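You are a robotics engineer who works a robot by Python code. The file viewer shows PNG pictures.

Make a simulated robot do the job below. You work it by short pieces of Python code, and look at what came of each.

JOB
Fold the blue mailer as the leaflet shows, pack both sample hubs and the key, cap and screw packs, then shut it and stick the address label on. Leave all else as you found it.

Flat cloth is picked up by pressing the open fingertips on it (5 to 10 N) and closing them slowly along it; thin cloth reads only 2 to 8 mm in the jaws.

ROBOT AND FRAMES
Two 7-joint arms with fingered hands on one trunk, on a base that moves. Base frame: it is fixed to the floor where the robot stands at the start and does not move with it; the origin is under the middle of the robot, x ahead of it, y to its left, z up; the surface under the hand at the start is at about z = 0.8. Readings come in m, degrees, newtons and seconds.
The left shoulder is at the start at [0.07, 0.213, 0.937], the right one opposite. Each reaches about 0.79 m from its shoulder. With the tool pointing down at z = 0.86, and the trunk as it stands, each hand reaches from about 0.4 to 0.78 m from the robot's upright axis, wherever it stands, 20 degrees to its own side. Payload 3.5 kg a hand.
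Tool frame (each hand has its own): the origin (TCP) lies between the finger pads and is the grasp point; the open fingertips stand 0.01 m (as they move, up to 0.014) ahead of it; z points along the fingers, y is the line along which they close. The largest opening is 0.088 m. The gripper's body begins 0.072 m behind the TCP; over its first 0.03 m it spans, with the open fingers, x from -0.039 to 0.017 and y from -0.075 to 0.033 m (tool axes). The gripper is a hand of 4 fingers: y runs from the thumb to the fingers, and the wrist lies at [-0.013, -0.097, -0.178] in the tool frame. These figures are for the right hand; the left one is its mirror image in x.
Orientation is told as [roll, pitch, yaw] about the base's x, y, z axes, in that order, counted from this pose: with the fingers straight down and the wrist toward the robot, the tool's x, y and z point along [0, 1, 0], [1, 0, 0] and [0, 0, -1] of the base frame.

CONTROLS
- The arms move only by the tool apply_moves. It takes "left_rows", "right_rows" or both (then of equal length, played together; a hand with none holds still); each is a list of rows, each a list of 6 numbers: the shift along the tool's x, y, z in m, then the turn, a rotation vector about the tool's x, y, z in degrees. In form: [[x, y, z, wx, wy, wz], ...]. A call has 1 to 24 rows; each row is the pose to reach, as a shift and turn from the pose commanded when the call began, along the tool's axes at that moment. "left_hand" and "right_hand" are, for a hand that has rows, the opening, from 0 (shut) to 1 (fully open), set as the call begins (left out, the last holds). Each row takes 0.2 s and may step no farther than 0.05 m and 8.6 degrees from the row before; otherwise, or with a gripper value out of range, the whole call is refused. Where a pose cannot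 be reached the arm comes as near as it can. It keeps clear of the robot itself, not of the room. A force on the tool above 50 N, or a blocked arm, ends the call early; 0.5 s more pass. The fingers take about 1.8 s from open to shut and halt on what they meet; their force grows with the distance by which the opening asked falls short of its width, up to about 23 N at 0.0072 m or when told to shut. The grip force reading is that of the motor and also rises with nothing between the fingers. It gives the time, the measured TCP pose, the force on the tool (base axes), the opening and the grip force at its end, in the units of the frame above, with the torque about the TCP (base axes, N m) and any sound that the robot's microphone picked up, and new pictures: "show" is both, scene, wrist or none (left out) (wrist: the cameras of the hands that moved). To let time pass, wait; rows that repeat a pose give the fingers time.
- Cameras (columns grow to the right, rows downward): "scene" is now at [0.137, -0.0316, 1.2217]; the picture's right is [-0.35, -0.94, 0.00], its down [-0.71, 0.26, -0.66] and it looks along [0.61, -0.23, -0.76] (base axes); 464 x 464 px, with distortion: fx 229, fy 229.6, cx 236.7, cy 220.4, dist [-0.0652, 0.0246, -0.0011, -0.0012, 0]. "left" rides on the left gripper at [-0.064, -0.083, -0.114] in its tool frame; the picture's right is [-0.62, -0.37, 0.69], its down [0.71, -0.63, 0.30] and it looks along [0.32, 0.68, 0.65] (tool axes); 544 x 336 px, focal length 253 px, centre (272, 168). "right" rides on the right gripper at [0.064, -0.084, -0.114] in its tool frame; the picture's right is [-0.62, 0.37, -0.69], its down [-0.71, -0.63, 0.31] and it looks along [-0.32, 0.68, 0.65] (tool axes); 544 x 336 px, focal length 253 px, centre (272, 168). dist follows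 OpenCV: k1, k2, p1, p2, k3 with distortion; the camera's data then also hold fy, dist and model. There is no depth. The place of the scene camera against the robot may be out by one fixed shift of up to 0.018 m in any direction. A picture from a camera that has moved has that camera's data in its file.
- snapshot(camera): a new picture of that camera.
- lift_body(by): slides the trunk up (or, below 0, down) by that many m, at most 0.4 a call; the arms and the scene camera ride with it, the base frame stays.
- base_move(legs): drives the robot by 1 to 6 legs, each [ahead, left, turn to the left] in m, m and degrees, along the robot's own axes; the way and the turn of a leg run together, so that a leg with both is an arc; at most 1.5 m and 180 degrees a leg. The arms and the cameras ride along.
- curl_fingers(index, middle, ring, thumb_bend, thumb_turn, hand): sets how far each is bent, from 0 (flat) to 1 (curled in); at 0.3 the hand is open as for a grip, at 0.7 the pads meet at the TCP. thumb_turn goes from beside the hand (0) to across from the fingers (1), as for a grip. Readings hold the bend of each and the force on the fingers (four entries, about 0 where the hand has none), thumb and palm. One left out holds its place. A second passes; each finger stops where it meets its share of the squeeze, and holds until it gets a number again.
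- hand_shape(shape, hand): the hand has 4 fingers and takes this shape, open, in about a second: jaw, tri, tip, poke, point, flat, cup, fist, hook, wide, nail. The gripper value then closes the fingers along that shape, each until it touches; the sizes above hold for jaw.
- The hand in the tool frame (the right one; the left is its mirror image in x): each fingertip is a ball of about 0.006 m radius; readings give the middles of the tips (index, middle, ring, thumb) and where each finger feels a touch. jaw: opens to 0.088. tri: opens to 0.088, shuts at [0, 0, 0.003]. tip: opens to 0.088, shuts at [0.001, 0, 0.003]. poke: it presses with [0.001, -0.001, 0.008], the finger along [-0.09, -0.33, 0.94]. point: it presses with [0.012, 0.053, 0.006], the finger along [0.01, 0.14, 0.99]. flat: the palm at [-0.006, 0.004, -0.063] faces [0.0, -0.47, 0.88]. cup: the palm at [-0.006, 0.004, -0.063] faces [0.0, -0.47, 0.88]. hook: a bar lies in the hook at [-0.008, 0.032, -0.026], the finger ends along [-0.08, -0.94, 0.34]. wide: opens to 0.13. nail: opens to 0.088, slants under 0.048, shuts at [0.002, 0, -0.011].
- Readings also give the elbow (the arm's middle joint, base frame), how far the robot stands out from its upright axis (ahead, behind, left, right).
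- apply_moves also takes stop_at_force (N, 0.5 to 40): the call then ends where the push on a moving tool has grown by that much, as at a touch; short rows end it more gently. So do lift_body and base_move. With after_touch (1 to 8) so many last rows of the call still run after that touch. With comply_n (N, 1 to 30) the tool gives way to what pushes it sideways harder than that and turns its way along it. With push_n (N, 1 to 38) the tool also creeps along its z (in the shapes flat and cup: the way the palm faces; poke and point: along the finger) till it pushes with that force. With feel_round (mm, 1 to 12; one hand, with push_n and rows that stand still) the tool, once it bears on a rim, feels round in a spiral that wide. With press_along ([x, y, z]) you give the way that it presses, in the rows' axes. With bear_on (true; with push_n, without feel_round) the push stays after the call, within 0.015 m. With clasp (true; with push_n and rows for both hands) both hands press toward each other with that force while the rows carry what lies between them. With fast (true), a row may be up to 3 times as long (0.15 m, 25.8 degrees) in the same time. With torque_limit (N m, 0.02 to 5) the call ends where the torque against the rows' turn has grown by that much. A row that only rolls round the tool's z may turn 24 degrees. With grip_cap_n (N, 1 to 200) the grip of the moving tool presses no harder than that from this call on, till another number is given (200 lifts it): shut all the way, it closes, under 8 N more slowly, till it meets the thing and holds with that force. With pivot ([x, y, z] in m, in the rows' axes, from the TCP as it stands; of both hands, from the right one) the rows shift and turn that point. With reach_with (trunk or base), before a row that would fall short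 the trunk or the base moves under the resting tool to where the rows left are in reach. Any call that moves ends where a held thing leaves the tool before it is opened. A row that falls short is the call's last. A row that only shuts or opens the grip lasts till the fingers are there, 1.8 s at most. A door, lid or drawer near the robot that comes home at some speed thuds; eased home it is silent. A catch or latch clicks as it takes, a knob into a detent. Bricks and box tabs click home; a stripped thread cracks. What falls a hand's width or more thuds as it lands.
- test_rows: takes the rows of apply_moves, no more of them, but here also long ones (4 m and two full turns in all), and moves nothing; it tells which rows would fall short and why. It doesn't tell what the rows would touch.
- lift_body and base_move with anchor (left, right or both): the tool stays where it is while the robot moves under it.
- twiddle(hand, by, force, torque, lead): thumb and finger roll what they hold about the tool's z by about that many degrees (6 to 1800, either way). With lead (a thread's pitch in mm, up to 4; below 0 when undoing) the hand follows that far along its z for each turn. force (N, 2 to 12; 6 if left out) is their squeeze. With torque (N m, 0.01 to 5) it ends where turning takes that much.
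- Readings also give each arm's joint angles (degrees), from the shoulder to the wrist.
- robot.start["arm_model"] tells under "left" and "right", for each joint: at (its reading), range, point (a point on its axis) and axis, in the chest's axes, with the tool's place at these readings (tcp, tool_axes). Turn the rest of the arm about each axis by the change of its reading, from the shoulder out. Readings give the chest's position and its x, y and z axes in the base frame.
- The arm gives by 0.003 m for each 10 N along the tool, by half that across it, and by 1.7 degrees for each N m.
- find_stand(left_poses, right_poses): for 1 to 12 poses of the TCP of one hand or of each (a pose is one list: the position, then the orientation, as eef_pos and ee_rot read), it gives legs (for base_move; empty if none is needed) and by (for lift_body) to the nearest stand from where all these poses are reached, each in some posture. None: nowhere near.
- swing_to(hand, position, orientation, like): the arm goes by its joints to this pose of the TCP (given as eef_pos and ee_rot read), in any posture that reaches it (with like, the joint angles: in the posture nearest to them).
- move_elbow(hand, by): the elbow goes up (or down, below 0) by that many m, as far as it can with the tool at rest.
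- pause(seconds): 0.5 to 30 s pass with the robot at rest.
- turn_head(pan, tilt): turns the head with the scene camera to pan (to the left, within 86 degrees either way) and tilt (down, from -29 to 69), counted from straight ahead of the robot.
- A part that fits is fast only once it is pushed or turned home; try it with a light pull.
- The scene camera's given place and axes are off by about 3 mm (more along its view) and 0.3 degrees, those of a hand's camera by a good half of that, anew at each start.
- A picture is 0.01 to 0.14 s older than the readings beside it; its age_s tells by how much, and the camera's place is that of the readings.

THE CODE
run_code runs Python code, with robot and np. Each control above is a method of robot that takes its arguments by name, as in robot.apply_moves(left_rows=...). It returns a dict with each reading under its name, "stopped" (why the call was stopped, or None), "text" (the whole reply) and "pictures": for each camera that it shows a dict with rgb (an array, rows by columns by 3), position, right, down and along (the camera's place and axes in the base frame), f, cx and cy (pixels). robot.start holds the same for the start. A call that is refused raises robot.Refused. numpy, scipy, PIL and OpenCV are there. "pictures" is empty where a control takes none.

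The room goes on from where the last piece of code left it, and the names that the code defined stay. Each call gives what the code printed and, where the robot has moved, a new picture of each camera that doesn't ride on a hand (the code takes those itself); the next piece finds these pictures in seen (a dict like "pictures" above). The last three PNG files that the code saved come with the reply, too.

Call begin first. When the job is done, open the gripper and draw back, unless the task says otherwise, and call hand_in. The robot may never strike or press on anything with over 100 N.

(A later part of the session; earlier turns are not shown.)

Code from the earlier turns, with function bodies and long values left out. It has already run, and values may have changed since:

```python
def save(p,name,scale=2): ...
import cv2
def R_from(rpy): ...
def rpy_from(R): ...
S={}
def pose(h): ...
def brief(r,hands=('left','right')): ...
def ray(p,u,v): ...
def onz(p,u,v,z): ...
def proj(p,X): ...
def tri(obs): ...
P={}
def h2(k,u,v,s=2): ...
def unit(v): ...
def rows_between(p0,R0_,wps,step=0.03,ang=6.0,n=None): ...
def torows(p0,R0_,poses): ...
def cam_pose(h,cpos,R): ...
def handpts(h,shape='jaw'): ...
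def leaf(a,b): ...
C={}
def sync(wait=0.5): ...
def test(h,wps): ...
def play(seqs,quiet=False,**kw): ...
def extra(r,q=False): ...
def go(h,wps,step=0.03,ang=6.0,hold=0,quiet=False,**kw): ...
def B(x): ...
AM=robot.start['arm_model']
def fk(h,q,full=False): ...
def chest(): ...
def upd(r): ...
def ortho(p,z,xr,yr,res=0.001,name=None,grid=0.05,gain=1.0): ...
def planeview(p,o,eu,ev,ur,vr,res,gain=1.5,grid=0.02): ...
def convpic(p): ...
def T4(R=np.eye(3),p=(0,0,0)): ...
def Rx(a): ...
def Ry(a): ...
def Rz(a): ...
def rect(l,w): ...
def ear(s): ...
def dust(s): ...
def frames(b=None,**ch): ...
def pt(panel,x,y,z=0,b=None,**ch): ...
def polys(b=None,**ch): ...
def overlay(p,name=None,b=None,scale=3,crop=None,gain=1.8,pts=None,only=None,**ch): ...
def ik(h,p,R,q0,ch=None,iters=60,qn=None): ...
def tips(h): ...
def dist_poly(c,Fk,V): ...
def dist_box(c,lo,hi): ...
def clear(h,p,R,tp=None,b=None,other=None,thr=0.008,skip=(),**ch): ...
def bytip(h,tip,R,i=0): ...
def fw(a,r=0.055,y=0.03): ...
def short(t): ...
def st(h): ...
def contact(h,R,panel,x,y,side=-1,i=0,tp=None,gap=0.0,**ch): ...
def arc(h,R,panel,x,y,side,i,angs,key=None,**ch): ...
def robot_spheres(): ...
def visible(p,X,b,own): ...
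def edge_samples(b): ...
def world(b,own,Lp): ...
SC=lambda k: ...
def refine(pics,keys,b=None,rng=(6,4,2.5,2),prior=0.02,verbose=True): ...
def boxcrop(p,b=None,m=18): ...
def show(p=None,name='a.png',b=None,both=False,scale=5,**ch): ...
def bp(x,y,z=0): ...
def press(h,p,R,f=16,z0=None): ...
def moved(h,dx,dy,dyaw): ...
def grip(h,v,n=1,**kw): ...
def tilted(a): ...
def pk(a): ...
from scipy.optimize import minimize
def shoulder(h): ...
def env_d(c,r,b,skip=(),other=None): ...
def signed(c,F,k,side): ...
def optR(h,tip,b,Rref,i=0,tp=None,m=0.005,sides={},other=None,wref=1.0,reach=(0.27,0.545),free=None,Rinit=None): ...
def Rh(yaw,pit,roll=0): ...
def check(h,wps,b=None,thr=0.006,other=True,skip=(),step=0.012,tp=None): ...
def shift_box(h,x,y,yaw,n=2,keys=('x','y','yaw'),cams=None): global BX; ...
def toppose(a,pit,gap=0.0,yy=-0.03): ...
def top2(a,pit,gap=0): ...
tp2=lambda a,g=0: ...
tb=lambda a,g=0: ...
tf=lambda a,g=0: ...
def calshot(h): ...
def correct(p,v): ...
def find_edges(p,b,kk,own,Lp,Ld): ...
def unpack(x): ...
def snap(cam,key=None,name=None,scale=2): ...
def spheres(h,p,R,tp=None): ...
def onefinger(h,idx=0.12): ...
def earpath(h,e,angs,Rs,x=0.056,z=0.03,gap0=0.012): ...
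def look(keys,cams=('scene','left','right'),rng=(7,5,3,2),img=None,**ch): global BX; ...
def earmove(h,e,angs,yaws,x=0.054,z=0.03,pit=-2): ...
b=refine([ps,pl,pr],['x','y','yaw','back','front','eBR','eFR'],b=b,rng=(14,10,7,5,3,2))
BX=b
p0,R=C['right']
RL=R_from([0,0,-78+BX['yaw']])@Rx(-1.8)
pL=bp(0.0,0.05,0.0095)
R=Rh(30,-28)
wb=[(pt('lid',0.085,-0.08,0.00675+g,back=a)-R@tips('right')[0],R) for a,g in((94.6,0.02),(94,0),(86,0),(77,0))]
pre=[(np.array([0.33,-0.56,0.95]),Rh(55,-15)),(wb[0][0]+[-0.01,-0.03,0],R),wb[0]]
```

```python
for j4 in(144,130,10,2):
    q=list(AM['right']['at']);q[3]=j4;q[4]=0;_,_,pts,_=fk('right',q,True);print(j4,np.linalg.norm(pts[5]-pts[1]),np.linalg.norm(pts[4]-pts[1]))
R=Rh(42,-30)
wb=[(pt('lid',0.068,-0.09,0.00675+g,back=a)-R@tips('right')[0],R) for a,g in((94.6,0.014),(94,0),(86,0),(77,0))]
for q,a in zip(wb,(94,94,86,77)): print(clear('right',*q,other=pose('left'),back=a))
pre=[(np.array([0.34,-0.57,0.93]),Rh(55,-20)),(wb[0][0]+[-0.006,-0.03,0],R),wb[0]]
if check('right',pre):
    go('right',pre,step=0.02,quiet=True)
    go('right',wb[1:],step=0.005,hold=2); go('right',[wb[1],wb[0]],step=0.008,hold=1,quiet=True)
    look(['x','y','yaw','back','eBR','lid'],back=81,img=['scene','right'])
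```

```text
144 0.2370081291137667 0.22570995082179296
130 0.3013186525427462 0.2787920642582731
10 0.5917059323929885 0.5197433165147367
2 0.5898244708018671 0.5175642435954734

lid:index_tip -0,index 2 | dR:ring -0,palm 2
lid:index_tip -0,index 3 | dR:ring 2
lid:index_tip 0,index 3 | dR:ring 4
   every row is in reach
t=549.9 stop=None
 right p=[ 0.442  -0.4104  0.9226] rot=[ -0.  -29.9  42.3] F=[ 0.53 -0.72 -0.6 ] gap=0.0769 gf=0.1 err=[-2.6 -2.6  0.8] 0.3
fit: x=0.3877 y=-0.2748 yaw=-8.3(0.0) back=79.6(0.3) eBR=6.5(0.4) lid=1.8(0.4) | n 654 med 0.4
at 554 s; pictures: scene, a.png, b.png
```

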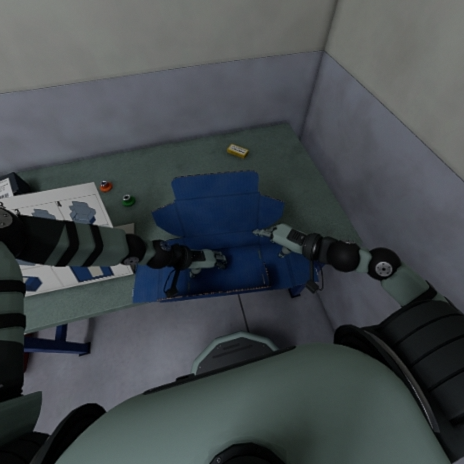

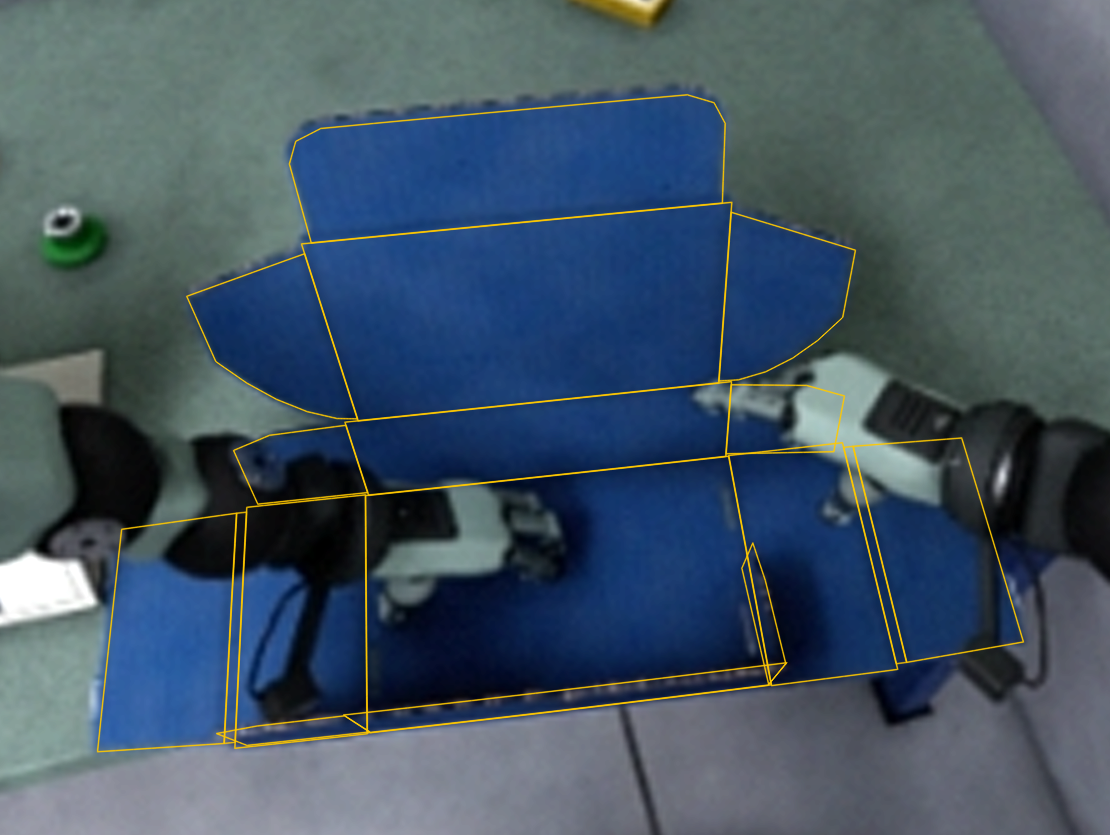

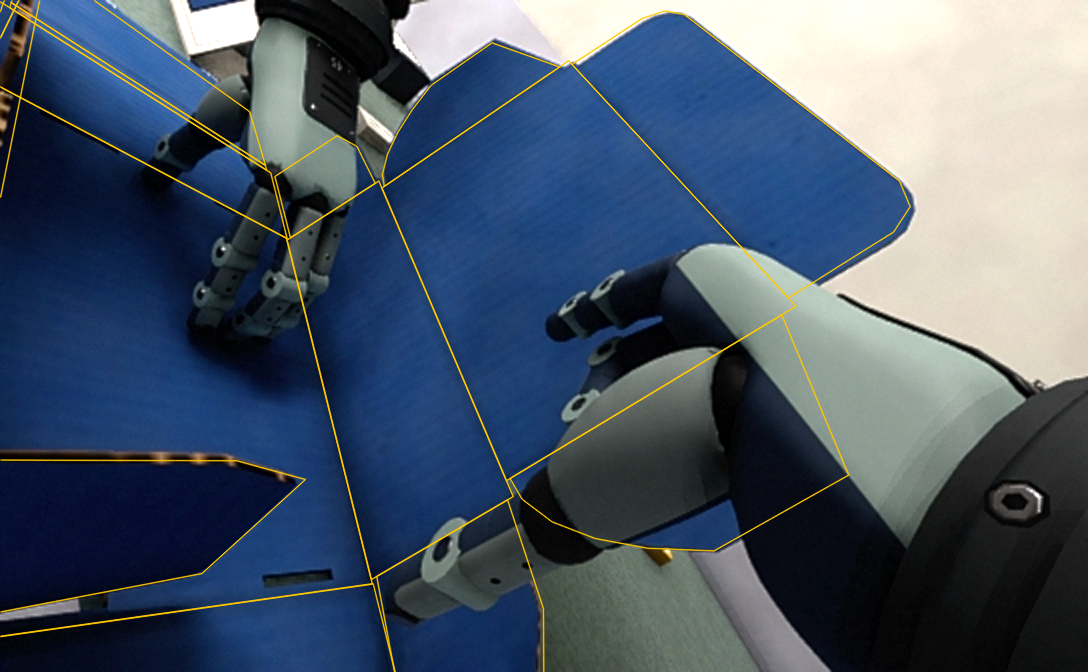

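```python
def plan_arc(h,panel,key,angs,x,y,side,Rref,i=0,extra_sides={},m=0.005,wref=1.0,chf=None,verbose=True,reach=(0.28,0.54),other=True):
    o='left' if h=='right' else 'right'; oth=spheres(o,*pose(o))[:2] if other else None; out=[];Rp=None
    for a in angs:
        b=dict(BX,**{key:a}); 
        if chf: b.update(chf(a))
        Rr=Rref(a) if callable(Rref) else Rref
        p,R,c=optR(h,pt(panel,x(a) if callable(x) else x,y,side*0.00675,b=b),b,Rr,i=i,sides=dict({panel:side},**extra_sides),other=oth,m=m,wref=wref,Rinit=Rp,reach=reach); Rp=R
        out.append((p,R))
        if verbose: print('  ',a,p,rpy_from(R).round(0),round(c,2),clear(h,p,R,b=b,thr=0.004,other=pose(o) if other else None))
    return out
angs=[6,20,35,50,65,80,95,110,126]
w=plan_arc('right','eBR','eBR',angs,0.058,0.016,-1,lambda a:Rh(np.interp(a,[0,60,130],[85,78,72]),4),chf=lambda a:dict(back=np.interp(a,[6,30],[80,84])))
print(short(test('right',w)))
```

```text
6 [ 0.4407 -0.5111  0.8185] [23. -1. 88.] 0.17 eBR:index_tip 0,index 1
   20 [ 0.4242 -0.5073  0.8182] [18. -4. 85.] 0.11 eBR:index_tip -0,index 1
   35 [ 0.4083 -0.4996  0.8186] [12. -5. 83.] 0.07 eBR:index_tip -0,index 1
   50 [ 0.3956 -0.4887  0.8194] [ 8. -5. 81.] 0.05 eBR:index_tip -0,index 1
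   65 [ 0.386  -0.4754  0.8215] [ 4. -4. 79.] 0.03 eBR:index_tip -0,index 1
   80 [ 0.3804 -0.4604  0.8243] [ 2. -2. 77.] 0.01 eBR:index_tip -0,index 1
   95 [ 0.3786 -0.4447  0.8271] [ 0.  1. 75.] 0.0 eBR:index_tip 0,index 1
   110 [ 0.381  -0.4294  0.8291] [ 0.  4. 74.] 0.0 eBR:index_tip -0,index 1
   126 [ 0.3879 -0.4149  0.8285] [-0.  4. 72.] 0.0 eBR:index_tip 0,index 1
right hand would fall short: row 1, 2, 3, 4, 5, 6, 7, 8, 9 (row 1: joint 1 at its end (1 is at the shoulder); short by 0.122 m and 48.0 degrees; another posture of the arm reaches the last pose; with reach_with the robot looks for a place from which the rows are in reach)
at 556 s; pictures: scene
```

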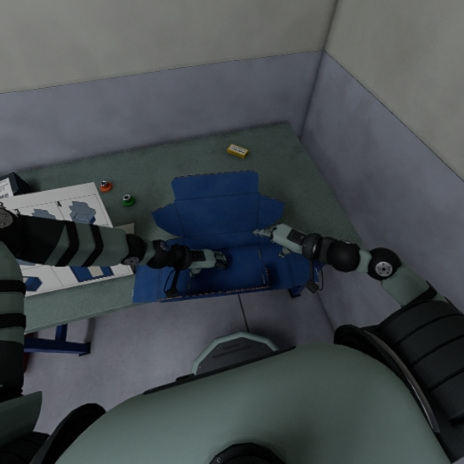

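```python
print(S['right_joint angles'],S['right_elbow'])
pre=[(C['right'][0]+[-0.015,-0.05,0.0],C['right'][1]),(np.array([0.35,-0.58,0.94]),Rh(55,-20))]
if check('right',pre): go('right',pre)
print(S['right_joint angles'],S['right_elbow'])
print(short(test('right',[(np.array([0.42,-0.58,0.88]),Rh(80,0))]+w)))
```

```text
[153.8, 131.5, 5.8, 134.9, 32.5, 12.5, -131.8] [ 0.02 -0.67  1.03]
   every row is in reach
t=560.5 stop=None
 right p=[ 0.3476 -0.581   0.9425] rot=[  0.3 -20.1  55.1] F=[ 0.06  0.21 -1.2 ] gap=0.0769 gf=0.1 err=[-2.4 -1.   2.5] 0.4
[127.1, 114.9, 49.0, 114.4, 52.9, -28.0, -135.7] [ 0.01 -0.72  1.14]
every row is in reach
at 561 s; pictures: scene
```

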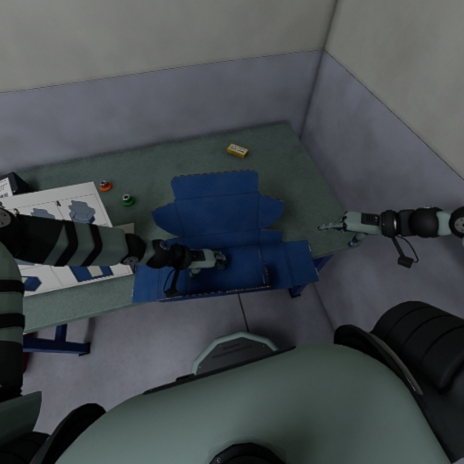

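```python
n0=-frames()['eBR'][:3,2]; p0,R=w[0]
pre=[(np.array([0.42,-0.58,0.88]),Rh(80,0)),(p0+n0*0.012+[0,-0.04,0.01],R),(p0+n0*0.012,R)]
if check('right',pre):
    go('right',pre,step=0.015,hold=1); print(tips('right')[0])
    r=go('right',w[:3],step=0.005,ang=3,stop_at_force=4); st('right')
    look(['x','y','yaw','back','eBR'],eBR=33,back=83,img=['scene','left'])
```

```text
every row is in reach
t=566.9 stop=None
 right p=[ 0.4508 -0.5148  0.8168] rot=[22.8 -1.  87.9] F=[-0.07  0.39  0.6 ] gap=0.0769 gf=0.0 err=[-1.3 -0.7  0.4] 0.3
[0.0003 0.0491 0.0019]
t=570.1 stop=None
 right p=[ 0.409  -0.5011  0.8194] rot=[12.4 -4.6 83.1] F=[ 0.5  -0.52  0.2 ] gap=0.0793 gf=0.1 err=[ 0.7 -1.5  0.8] 0.1
right p [ 0.409  -0.5011  0.8194] rot [12.4 -4.6 83.1] F [ 0.5  -0.52  0.2 ] T [-0.01  0.01 -0.04] ff [0.8, 0.1, 0.0, 0.0, 0.0, 0.0] gap 0.0793
fit: x=0.3875 y=-0.2760 yaw=-8.3(0.0) back=87.7(0.1) eBR=30.6(0.2) | n 778 med 0.47
at 572 s; pictures: scene, a.png, b.png
```

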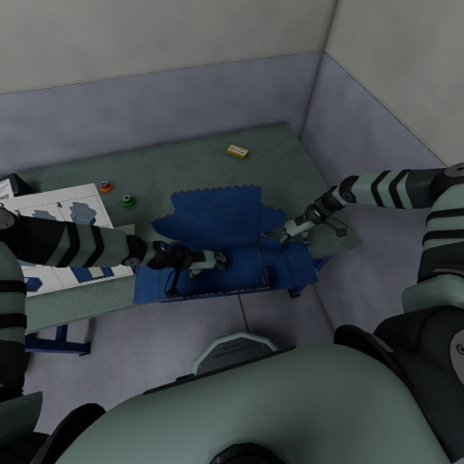

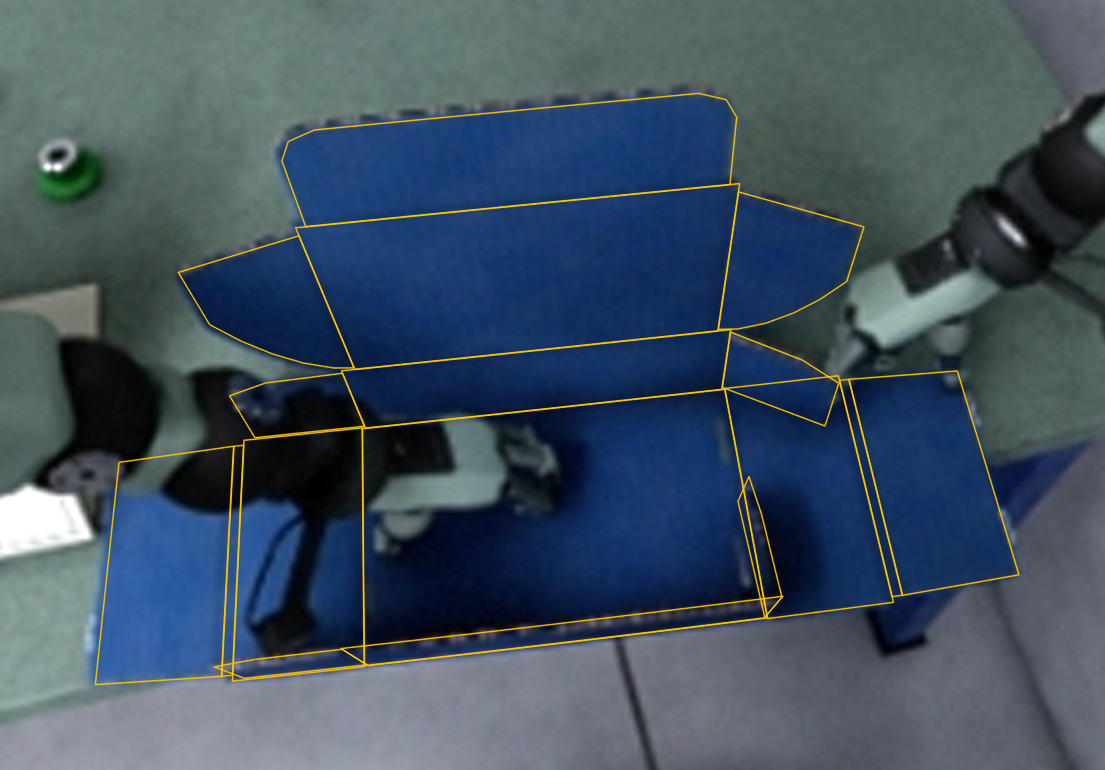

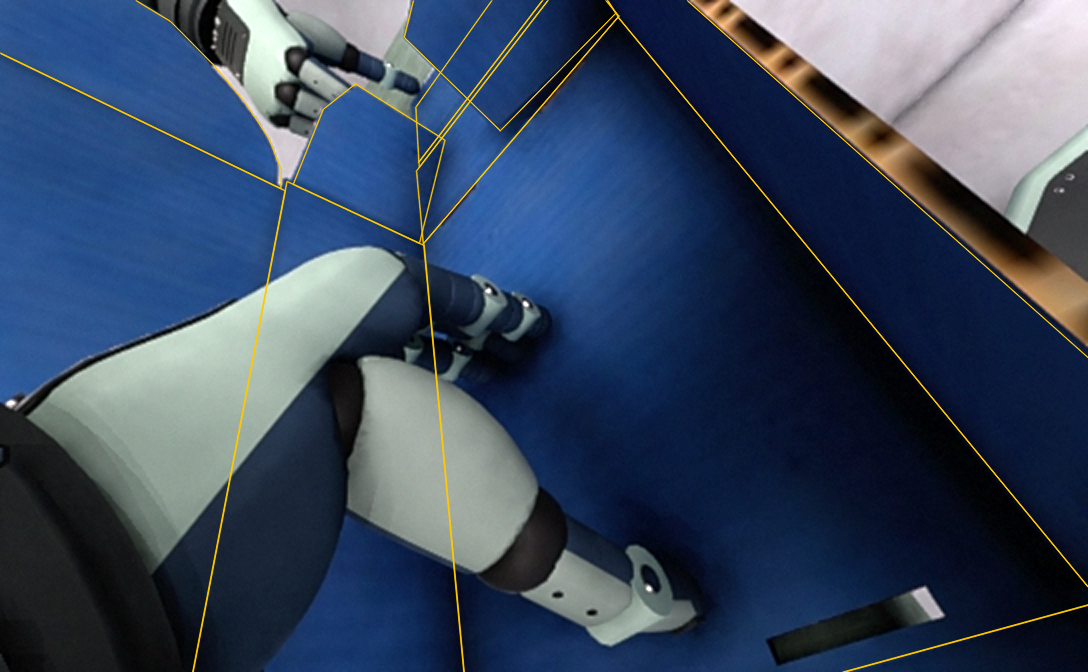

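```python
w=plan_arc('right','eBR','eBR',[45,60,75,90,105,118,127],0.056,0.018,-1,lambda a:Rh(np.interp(a,[0,60,130],[85,78,72]),4),verbose=False)
r=go('right',w,step=0.005,ang=3,stop_at_force=4); st('right')
if not r['stopped']:
    r=upd(robot.pause(seconds=0.5))
    go('right',w[::-1][1:-1],step=0.008,hold=1,quiet=True)
    look(['x','y','yaw','back','eBR','eFR','front'],eBR=91,img=['scene','left'])
```

```text
t=581.1 stop=None
 right p=[ 0.3695 -0.3952  0.8218] rot=[17.9 -7.1 37. ] F=[-0.52 -0.5  -0.4 ] gap=0.0758 gf=0.0 err=[-3.2  0.1  1.8] 0.2
right p [ 0.3695 -0.3952  0.8218] rot [17.9 -7.1 37. ] F [-0.52 -0.5  -0.4 ] T [ 0.01  0.02 -0.02] ff [0.9, 0.0, 0.0, 0.0, 0.0, 0.0] gap 0.0758
fit: x=0.3881 y=-0.2751 yaw=-8.6(0.0) back=84.9(0.1) eBR=92.4(0.4) eFR=95.1(0.5) front=83.1(0.1) | n 720 med 0.46
at 587 s; pictures: scene, a.png, b.png
```

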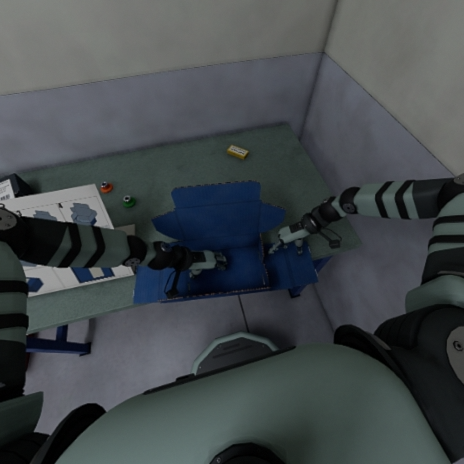

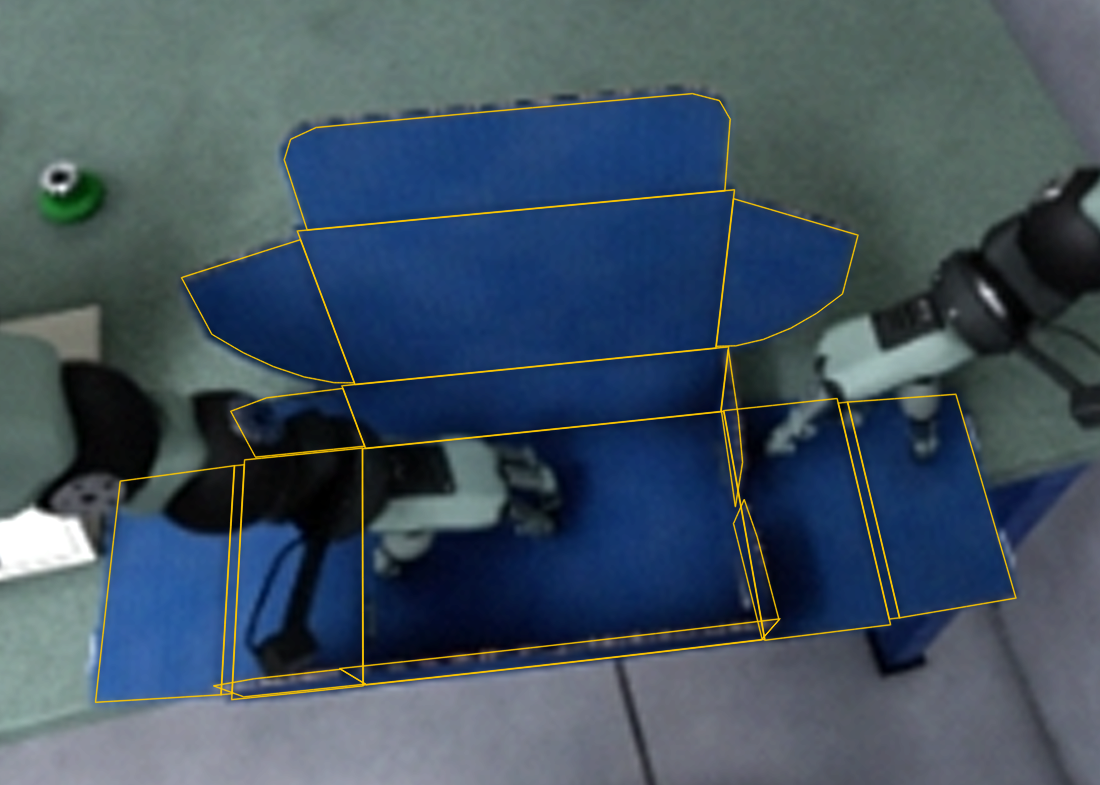

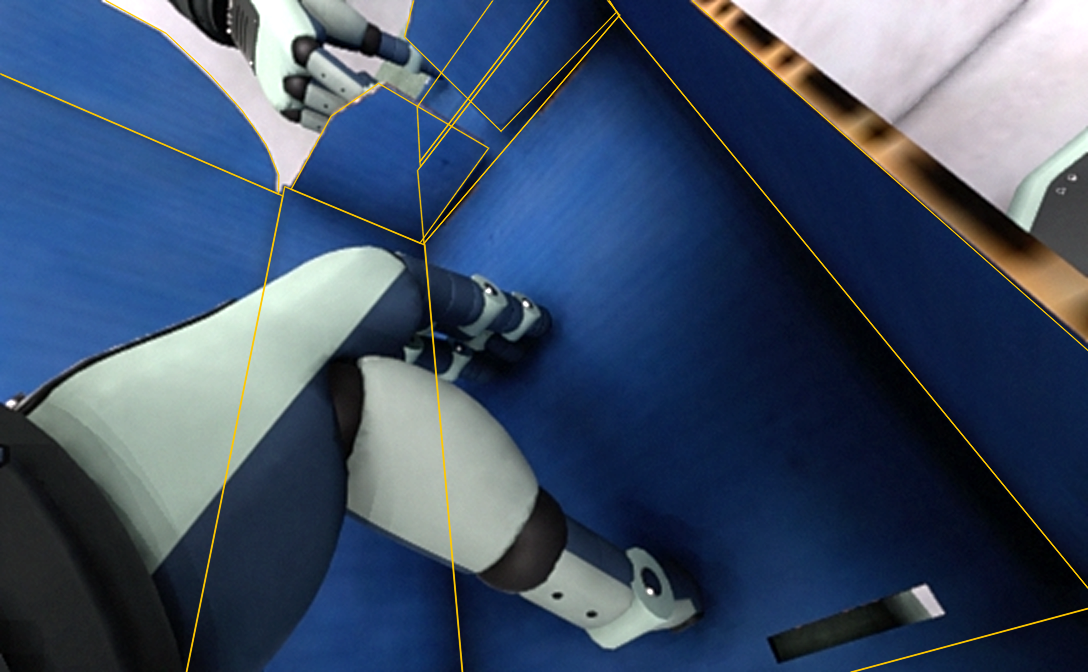

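```python
p0,R=C['right']
w=[(p0+[-0.01,-0.04,0.03],R),(np.array([0.36,-0.60,0.98]),Rh(55,0))]
if check('right',w): go('right',w,quiet=True)
w=[(C['left'][0]+[0,0,0.012],C['left'][1]),(C['left'][0]+[-0.02,0,0.12],C['left'][1])]
check('left',w); go('left',w,step=0.015,quiet=True)
r=upd(robot.base_move(legs=[[-0.15,0,0]])); sync(); print(S['chest position'])
r=upd(robot.turn_head(pan=-10,tilt=50))
def pinch_front(h,yy=-0.035,z=0.050):
    pg=pt('front',z,yy); RG=Rz(BX['yaw'])@R_from([0,-(90-BX['front']),0])
    w=[(pg+[0.0,0,0.07],RG)]
    if not check(h,w): return False
    go(h,w,hold=2,quiet=True,**{h+'_hand':0.45})
    look(['x','y','yaw','front'],cams=('scene',h),img=[])
    pg=pt('front',z,yy); RG=Rz(BX['yaw'])@R_from([0,-(90-BX['front']),0])
    if not check(h,[(pg,RG)]): return False
    go(h,(pg,RG),step=0.015,hold=1,quiet=True); grip(h,0.0,3); st(h); return True
ok=pinch_front('left')
if ok:
    p0,R=C['left']
    go('left',[(p0+[0,0,0.003],R),(p0+[0.004,-0.04,0.003],Rz(8)@R)],step=0.004,ang=1,hold=2); st('left')
    look(['x','y','yaw','front'],cams=('scene','left'),rng=(14,10,7,5,3,2),y=BX['y']-0.025,yaw=2)
```

```text
every row is in reach
   near [ 0.394 -0.224  0.809] base:index_tip -2,thumb_tip -2,middle_tip -1 | table:index_tip -0,thumb_tip -0,middle_tip 0
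   near [ 0.394 -0.224  0.815] base:index_tip 4,thumb_tip 4,middle_tip 5 | table:index_tip 6,thumb_tip 6
   every row is in reach
[-0.1385 -0.2348  1.222 ]
   every row is in reach
fit: x=0.3870 y=-0.2741 yaw=-8.3(0.0) front=83.4(0.1) | n 592 med 0.26
   every row is in reach
left p [ 0.3091 -0.2279  0.853 ] rot [-0.1 -6.7 -8.5] F [ 0.99 -0.43  0.5 ] T [ 0.01 -0.05 -0.1 ] ff [12.2, 7.4, 5.0, 0.0, 23.3, 0.0] gap 0.0
t=613.2 stop=None
 left p=[ 0.3138 -0.2679  0.855 ] rot=[-0.2 -6.3 -0.1] F=[ 0.59 -1.01  0.9 ] gap=0.0 gf=22.5 err=[-0.3 -0.4  0.4] 0.4
left p [ 0.3138 -0.2679  0.855 ] rot [-0.2 -6.3 -0.1] F [ 0.59 -1.01  0.9 ] T [-0.02 -0.04 -0.04] ff [15.5, 5.7, 2.7, 0.0, 23.6, 0.0] gap 0.0
fit: x=0.4010 y=-0.2892 yaw=9.9(0.2) front=79.2(0.3) | n 342 med 0.65
at 614 s; pictures: scene, a.png, b.png
```

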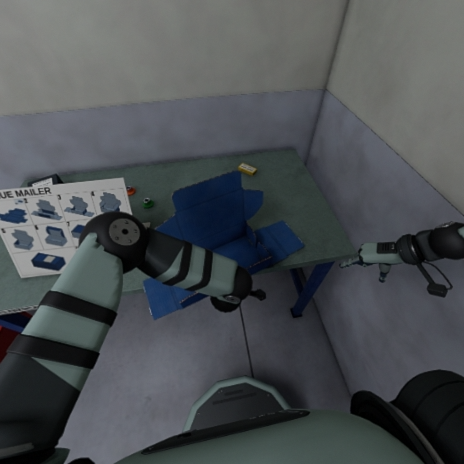

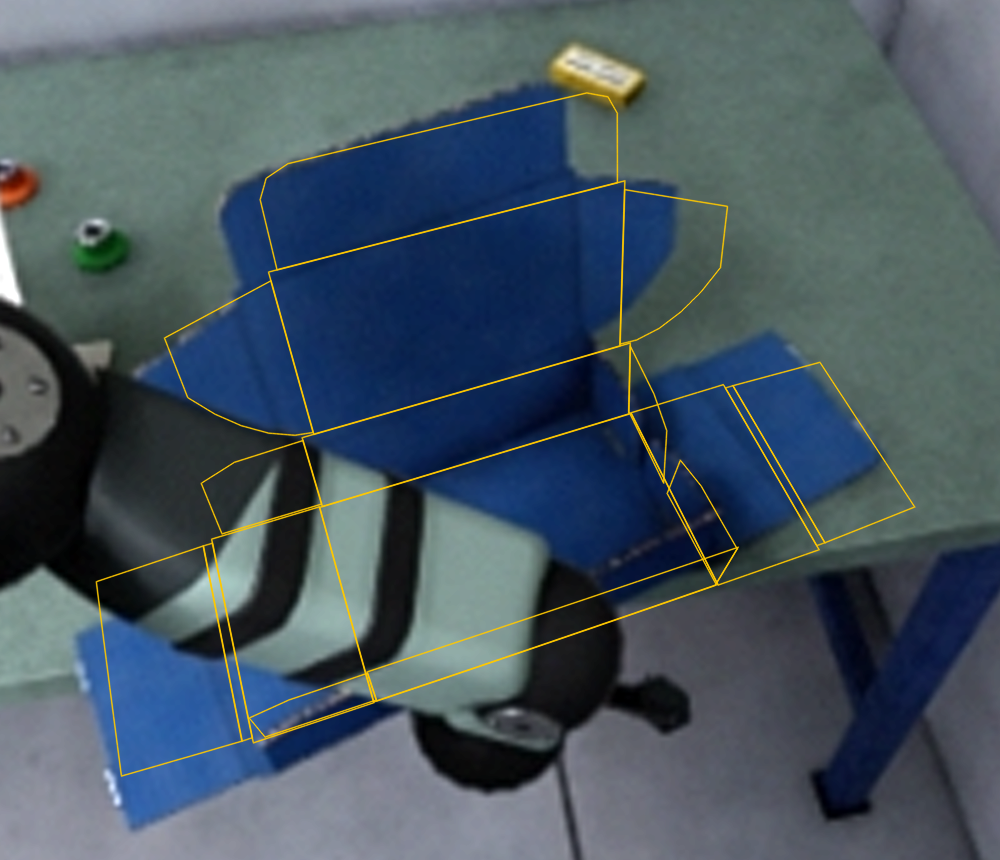

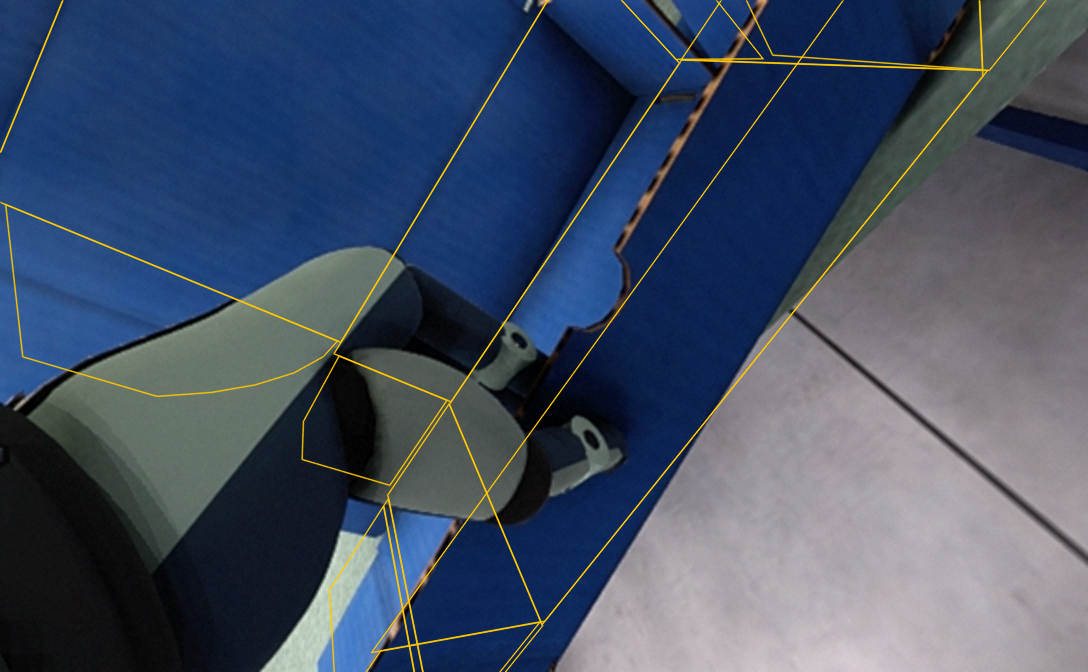

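```python
def bluemask(p):
    f=p['rgb'].astype(float)+6; return ((f[...,2]/f[...,0]>1.7)&(f[...,2]/f[...,1]>1.3))
def occmask(p):
    m=np.zeros(p['rgb'].shape[:2],np.uint8); c,r=p['occ']; d=(c-p['position'])@p['along']; k=d>0.02
    for uv,rr,dd in zip(proj(p,c[k]),r[k],d[k]):
        if np.abs(uv).max()<2000: cv2.circle(m,(int(uv[0]),int(uv[1])),int(p['f']*rr/dd*1.1),1,-1)
    return m>0
def sil(p,b):
    m=np.zeros(p['rgb'].shape[:2],np.uint8)
    for V in polys(b).values(): cv2.fillPoly(m,[np.round(proj(p,V)*16).astype(np.int32)],1,8,4)
    return m>0
def coarse(p,keys,b=None,step=None):
    b=dict(BX if b is None else b); bm=bluemask(p); ok=~occmask(p)
    def cost(x):
        s=sil(p,dict(b,**{k:b[k]+v*(0.004 if k in'xyz' else 1.5 if k=='yaw' else 4) for k,v in zip(keys,x)}))
        return (s&~bm&ok).sum()-(s&bm&ok).sum()
    n=len(keys);x=np.zeros(n)
    for sc in(6,2):
        x=minimize(cost,x,method='Nelder-Mead',options=dict(initial_simplex=np.vstack([x,x+np.eye(n)*sc]),xatol=0.1,fatol=1)).x
    b.update({k:b[k]+v*(0.004 if k in'xyz' else 1.5 if k=='yaw' else 4) for k,v in zip(keys,x)}); return b
def look(keys,cams=('scene','left','right'),rng=(7,5,3,2),img=None,glob=None,**ch):
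    global BX
    BX.update(ch); pics=[snap(c) for c in cams]
    if glob: BX=coarse(P['last_scene'],glob)
    BX=refine(pics,list(keys),rng=rng)
    for c,n in zip(img if img is not None else cams,('a.png','b.png','c.png')): show(P['last_'+c],n)
r=upd(robot.hand_shape(shape='jaw',hand='right'))
look(['x','y','yaw','front','back','lid'],cams=('scene','left'),glob=['x','y','yaw'],front=85,img=['scene'])
pg=pt('tuck',0.05,-0.05); RG=Rz(BX['yaw'])@R_from([0,0,0])
w=[(np.array([0.36,-0.55,1.15]),R_from([0,0,20])),(pg+[0,0,0.07],RG),(pg,RG)]
check('right',w)
```

```text
fit: x=0.4009 y=-0.2774 yaw=17.5(0.0) front=87.6(0.1) back=85.6(0.5) lid=-0.4(0.8) | n 528 med 0.25
   every row is in reach
at 617 s; pictures: scene, a.png
```

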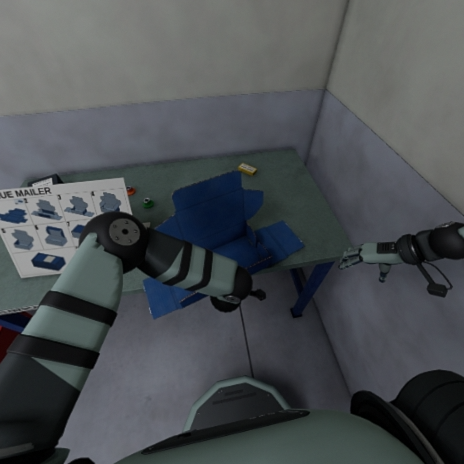

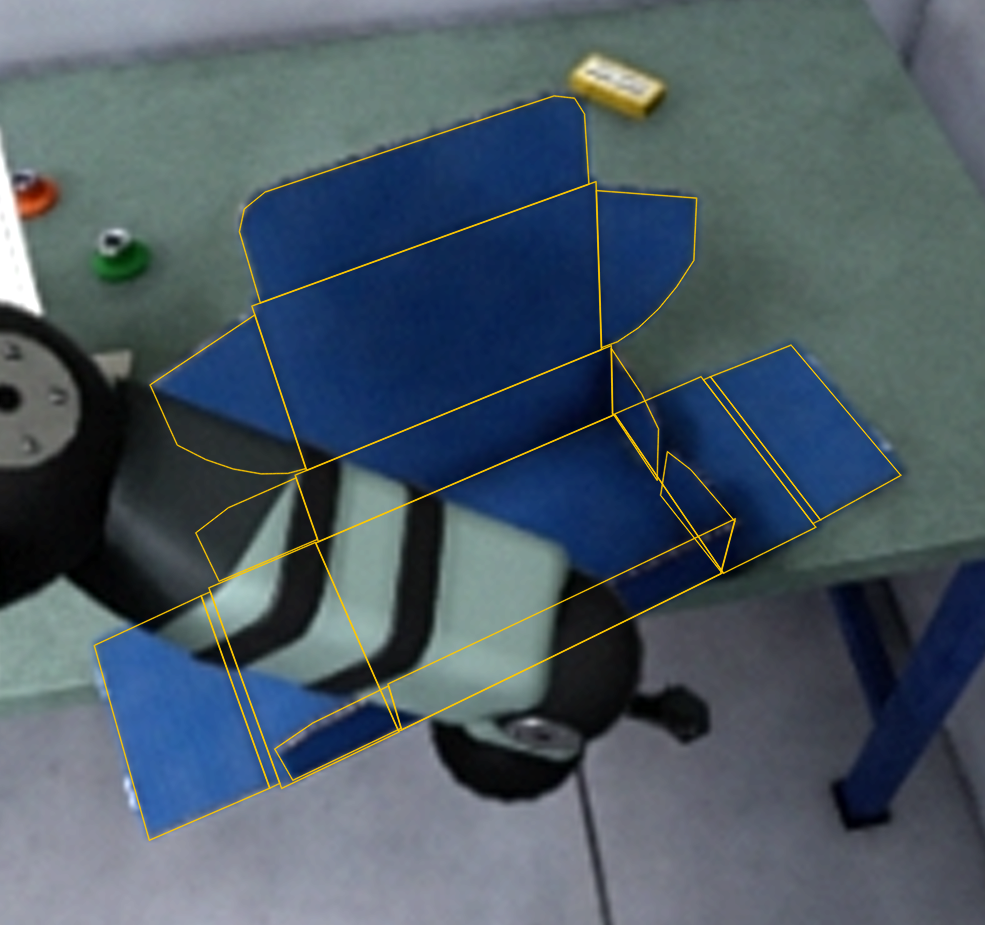

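```python
def go2(wl,wr,n=None,step=0.008,hold=1,**kw):
    if isinstance(wl,tuple): wl=[wl];wr=[wr]
    L=[];Rr=[];cl,cr=C['left'],C['right']
    for a,b_ in zip(wl,wr):
        k=n or max(len(rows_between(*cl,[a],step,3)),len(rows_between(*cr,[b_],step,3)))
        L+=rows_between(*cl,[a],n=k);Rr+=rows_between(*cr,[b_],n=k);cl,cr=a,b_
    return play({'left':L+[L[-1]]*hold,'right':Rr+[Rr[-1]]*hold},**kw)
go('right',w[:2],quiet=True,right_hand=0.45); go('right',w[2],step=0.015,hold=1,quiet=True)
grip('right',0.0,3,grip_cap_n=10); st('right')
up=lambda h,z:(C[h][0]+[0,0,z],C[h][1])
go2(up('left',0.002),up('right',0.005),quiet=True); st('right');st('left')
d=(0.408-BX['x'],-0.36-BX['y'],11-BX['yaw'])
ml,mr=moved('left',*d),moved('right',*d); ml=(ml[0],Rz(4)@C['left'][1])
print(short(test('left',[ml])),short(test('right',[mr])))
go2(ml,mr,step=0.007,hold=2)
go2(up('left',-0.004),up('right',-0.005),quiet=True,hold=2)
look(['x','y','yaw','front','back','lid'],glob=['x','y','yaw'],x=0.408,y=-0.36,yaw=11,img=['scene'])
```

```text
right p [ 0.509  -0.2932  1.0779] rot [-0.2 -0.1 17.5] F [ 0.5  -0.52  0.  ] T [-0.01  0.02  0.04] ff [5.0, 1.5, 2.7, 0.0, 9.2, 0.1] gap 0.0002
right p [ 0.5103 -0.2938  1.0847] rot [-0.2 -0.1 17.3] F [-0.27 -0.76 -0.3 ] T [-0.03 -0.01  0.03] ff [6.5, 0.9, 2.1, 0.1, 9.7, 0.0] gap 0.0002
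left p [ 0.3132 -0.2686  0.8555] rot [-0.1 -6.3 -0.1] F [ 0.12 -0.69  0.8 ] T [ 0.01 -0.03  0.  ] ff [17.2, 2.5, 3.7, 0.0, 23.4, 0.0] gap 0.0
every row is in reach every row is in reach
t=630.3 stop=None
 left p=[ 0.3232 -0.3401  0.8563] rot=[ 0.2 -6.6  3.7] F=[-0.28 -0.15 -0.2 ] gap=0.0 gf=23.3 err=[ 0.3  0.3 -0.3] 0.2
 right p=[ 0.5143 -0.389   1.0843] rot=[-0.2 -0.3 11. ] F=[-0.04 -0.92 -0.1 ] gap=0.0002 gf=10.5 err=[-1.   1.1  1.3] 0.4
fit: x=0.4029 y=-0.3699 yaw=5.8(0.0) front=86.8(0.1) back=82.8(0.3) lid=2.1(0.4) | n 608 med 0.4
at 631 s; pictures: scene, a.png
```

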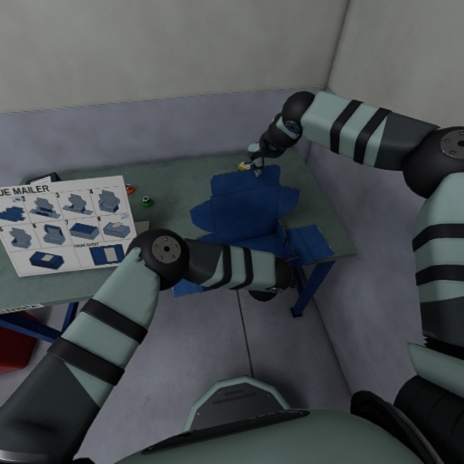

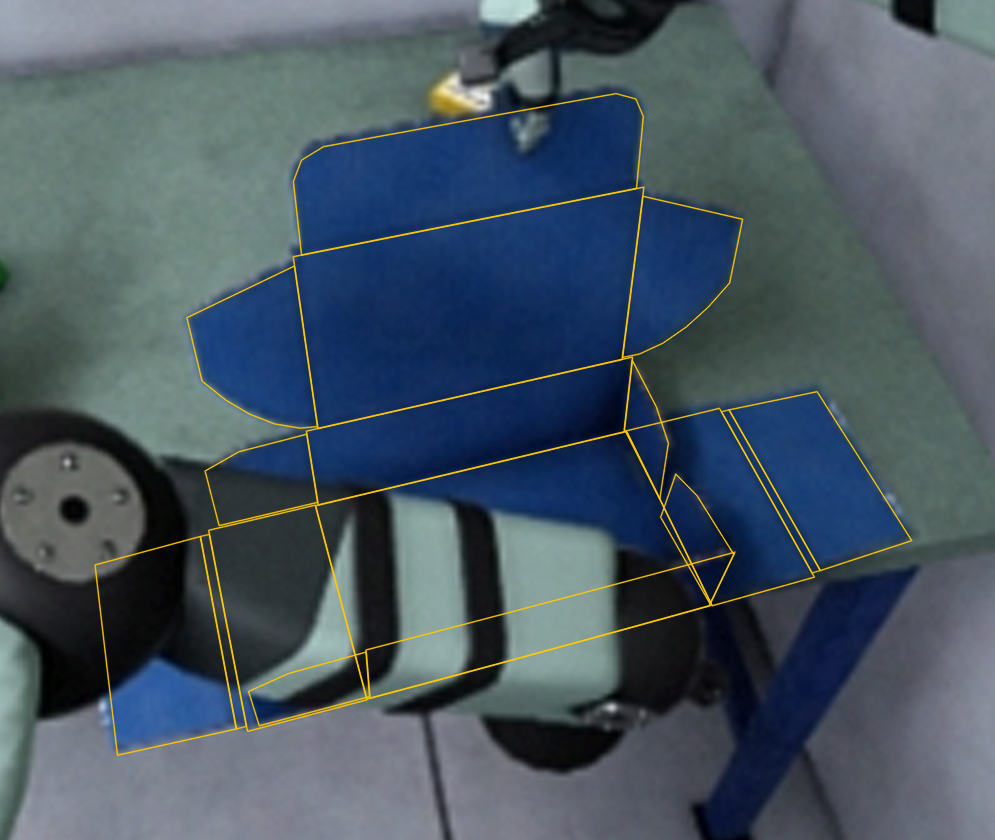

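```python
go('right',(C['right'][0]+Rz(BX['yaw'])@[0.025,0,-0.004],C['right'][1]),step=0.006,hold=1,quiet=True)
play({'left':[C['left']]*3,'right':[C['right']]*3},quiet=True,left_hand=0.6,right_hand=0.9,grip_cap_n=200)
go2(up('left',0.07),up('right',0.06),step=0.02,quiet=True)
wl=[(np.array([0.30,-0.12,0.97]),R_from([0,0,-60]))]; wr=[(np.array([0.36,-0.50,1.14]),R_from([0,0,45])),(np.array([0.31,-0.50,1.0]),R_from([0,0,70]))]
if check('left',wl): go('left',wl,quiet=True)
if check('right',wr): go('right',wr,quiet=True,right_hand=1.0)
r=upd(robot.hand_shape(shape='tip',hand='left'))
r=upd(robot.base_move(legs=[[0.11,-0.01,0]])); r=upd(robot.turn_head(pan=-12,tilt=56)); sync(); print(S['chest position'],S['stands out'])
look(['x','y','yaw','front','back','lid','eFR','eBR'],back=80,img=['scene'])
RH=R_from([0,0,75+BX['yaw']])@Rx(-1.5); pH=bp(0.005,-0.02,0.0095)
print(clear('right',pH,RH,back=92,thr=0.015)); check('right',[(pH+[-0.01,0,0.14],RH),(pH+[0,0,0.02],RH)])
```

```text
every row is in reach
   every row is in reach
[-0.0281 -0.2447  1.2138] [0.499, 0.265, 0.49, 0.552]
fit: x=0.4040 y=-0.3697 yaw=5.0(0.0) front=86.2(0.1) back=81.6(0.3) lid=-1.9(0.4) eFR=92.9(0.3) eBR=90.7(0.4) | n 1190 med 0.53
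base:middle_tip -0,thumb_tip 0,index_tip 3 | table:middle_tip 2,thumb_tip 2,index_tip 4
   every row is in reach
at 653 s; pictures: scene, a.png
```

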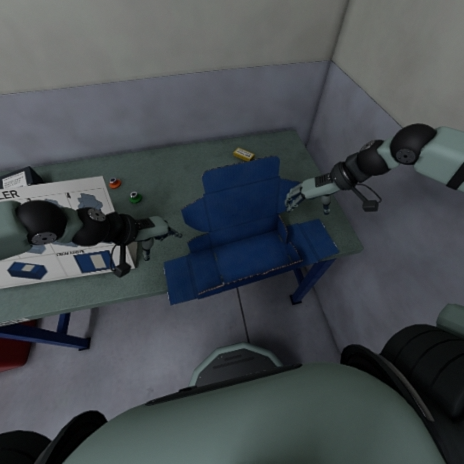

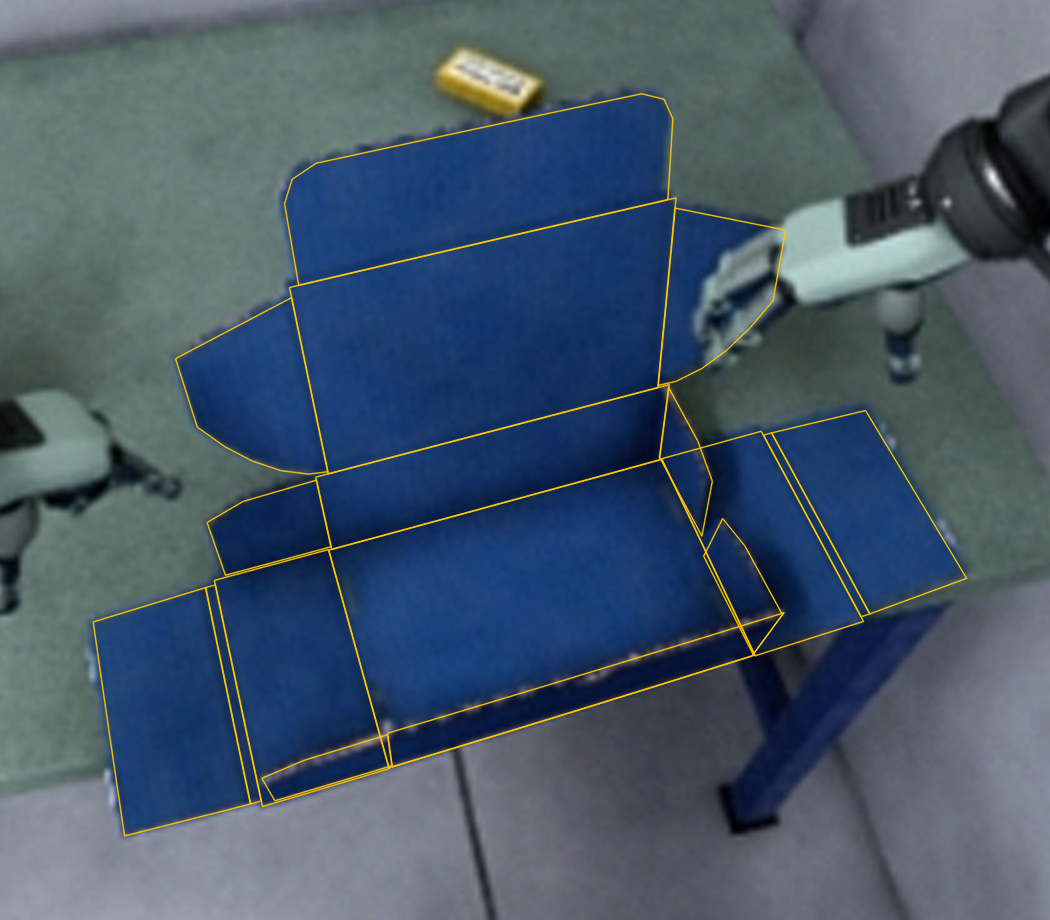

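```python
go('right',[(pH+[-0.01,0,0.14],RH),(pH+[0,0,0.02],RH)],quiet=True); press('right',pH,RH,17)
look(['x','y','yaw','back','front'],img=[])
angs=[0,20,35,50,65,80,95,110,120,127]
wB=plan_arc('left','eBL','eBL',angs,0.057,-0.016,-1,lambda a:Rh(np.interp(a,[0,60,130],[-85,-75,-62]),2),chf=lambda a:dict(back=np.interp(a,[0,30],[BX['back'],86])),wref=4)
print(short(test('left',wB)))
wF=plan_arc('left','eFL','eFL',angs,0.056,0.018,-1,lambda a:Rh(np.interp(a,[0,60,130],[-60,-70,-90]),2),chf=lambda a:dict(eBL=92),wref=4)
print(short(test('left',wF)))
```

```text
right p [ 0.4124 -0.3918  0.811 ] rot [-0.3 -1.7 80.1] F [-1.82 -2.35 15.  ] T [-0.17  0.02  0.04] ff [0.0, 6.2, 0.0, 0.1, 8.7, 0.0] gap 0.0783
fit: x=0.4053 y=-0.3695 yaw=5.7(0.0) back=81.5(0.1) front=84.0(0.1) | n 764 med 0.4
   0 [ 0.4668 -0.1405  0.8285] [-23.  11. -80.] 0.85 eBL:index_tip 0,index 1
   20 [ 0.4469 -0.1422  0.8214] [-17.  -1. -81.] 0.37 eBL:index_tip 0,index 1
   35 [ 0.433  -0.1489  0.819 ] [-11.  -5. -81.] 0.21 eBL:index_tip -0,index 1
   50 [ 0.4193 -0.1592  0.8196] [ -7.  -5. -78.] 0.13 eBL:index_tip -0,index 1
   65 [ 0.4084 -0.1722  0.8211] [ -4.  -4. -75.] 0.07 eBL:index_tip -0,index 1
   80 [ 0.401  -0.1872  0.8231] [ -2.  -2. -72.] 0.03 eBL:index_tip -0,index 1
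   95 [ 0.3974 -0.2031  0.8251] [ -0.   0. -69.] 0.0 eBL:index_tip -0,index 1
   110 [ 0.3982 -0.2189  0.8266] [  0.   2. -66.] 0.0 eBL:index_tip -0,index 1
   120 [ 0.4009 -0.2286  0.8263] [ -0.   2. -64.] 0.0 eBL:index_tip -0,index 1
   127 [ 0.4036 -0.235   0.8261] [  0.   2. -63.] 0.0 eBL:index_tip -0,index 1
every row is in reach
   0 [ 0.276  -0.1652  0.8143] [  6. -10. -55.] 0.25 eFL:index_tip 0,index 1
   20 [ 0.2996 -0.1614  0.8211] [  3.  -4. -61.] 0.06 eFL:index_tip 0,index 1
   35 [ 0.3174 -0.1635  0.825 ] [  2.  -1. -66.] 0.02 eFL:index_tip -0,index 1
   50 [ 0.3322 -0.17    0.8265] [  1.  -1. -68.] 0.01 eFL:index_tip 0,index 1
   65 [ 0.3451 -0.1796  0.8277] [  1.  -0. -72.] 0.01 eFL:index_tip -0,index 1
   80 [ 0.3559 -0.1914  0.8287] [  0.   0. -76.] 0.0 eFL:index_tip -0,index 1
   95 [ 0.3631 -0.2049  0.8292] [ -0.   1. -80.] 0.0 eFL:index_tip -0,index 1
   110 [ 0.3667 -0.2192  0.8292] [ -0.   1. -84.] 0.0 eFL:index_tip -0,index 1
   120 [ 0.367  -0.2287  0.8288] [ -1.   1. -87.] 0.0 eFL:index_tip -0,index 1
   127 [ 0.3662 -0.2351  0.8284] [ -1.   1. -89.] 0.0 eFL:index_tip -0,index 1
every row is in reach
at 666 s; pictures: scene
```

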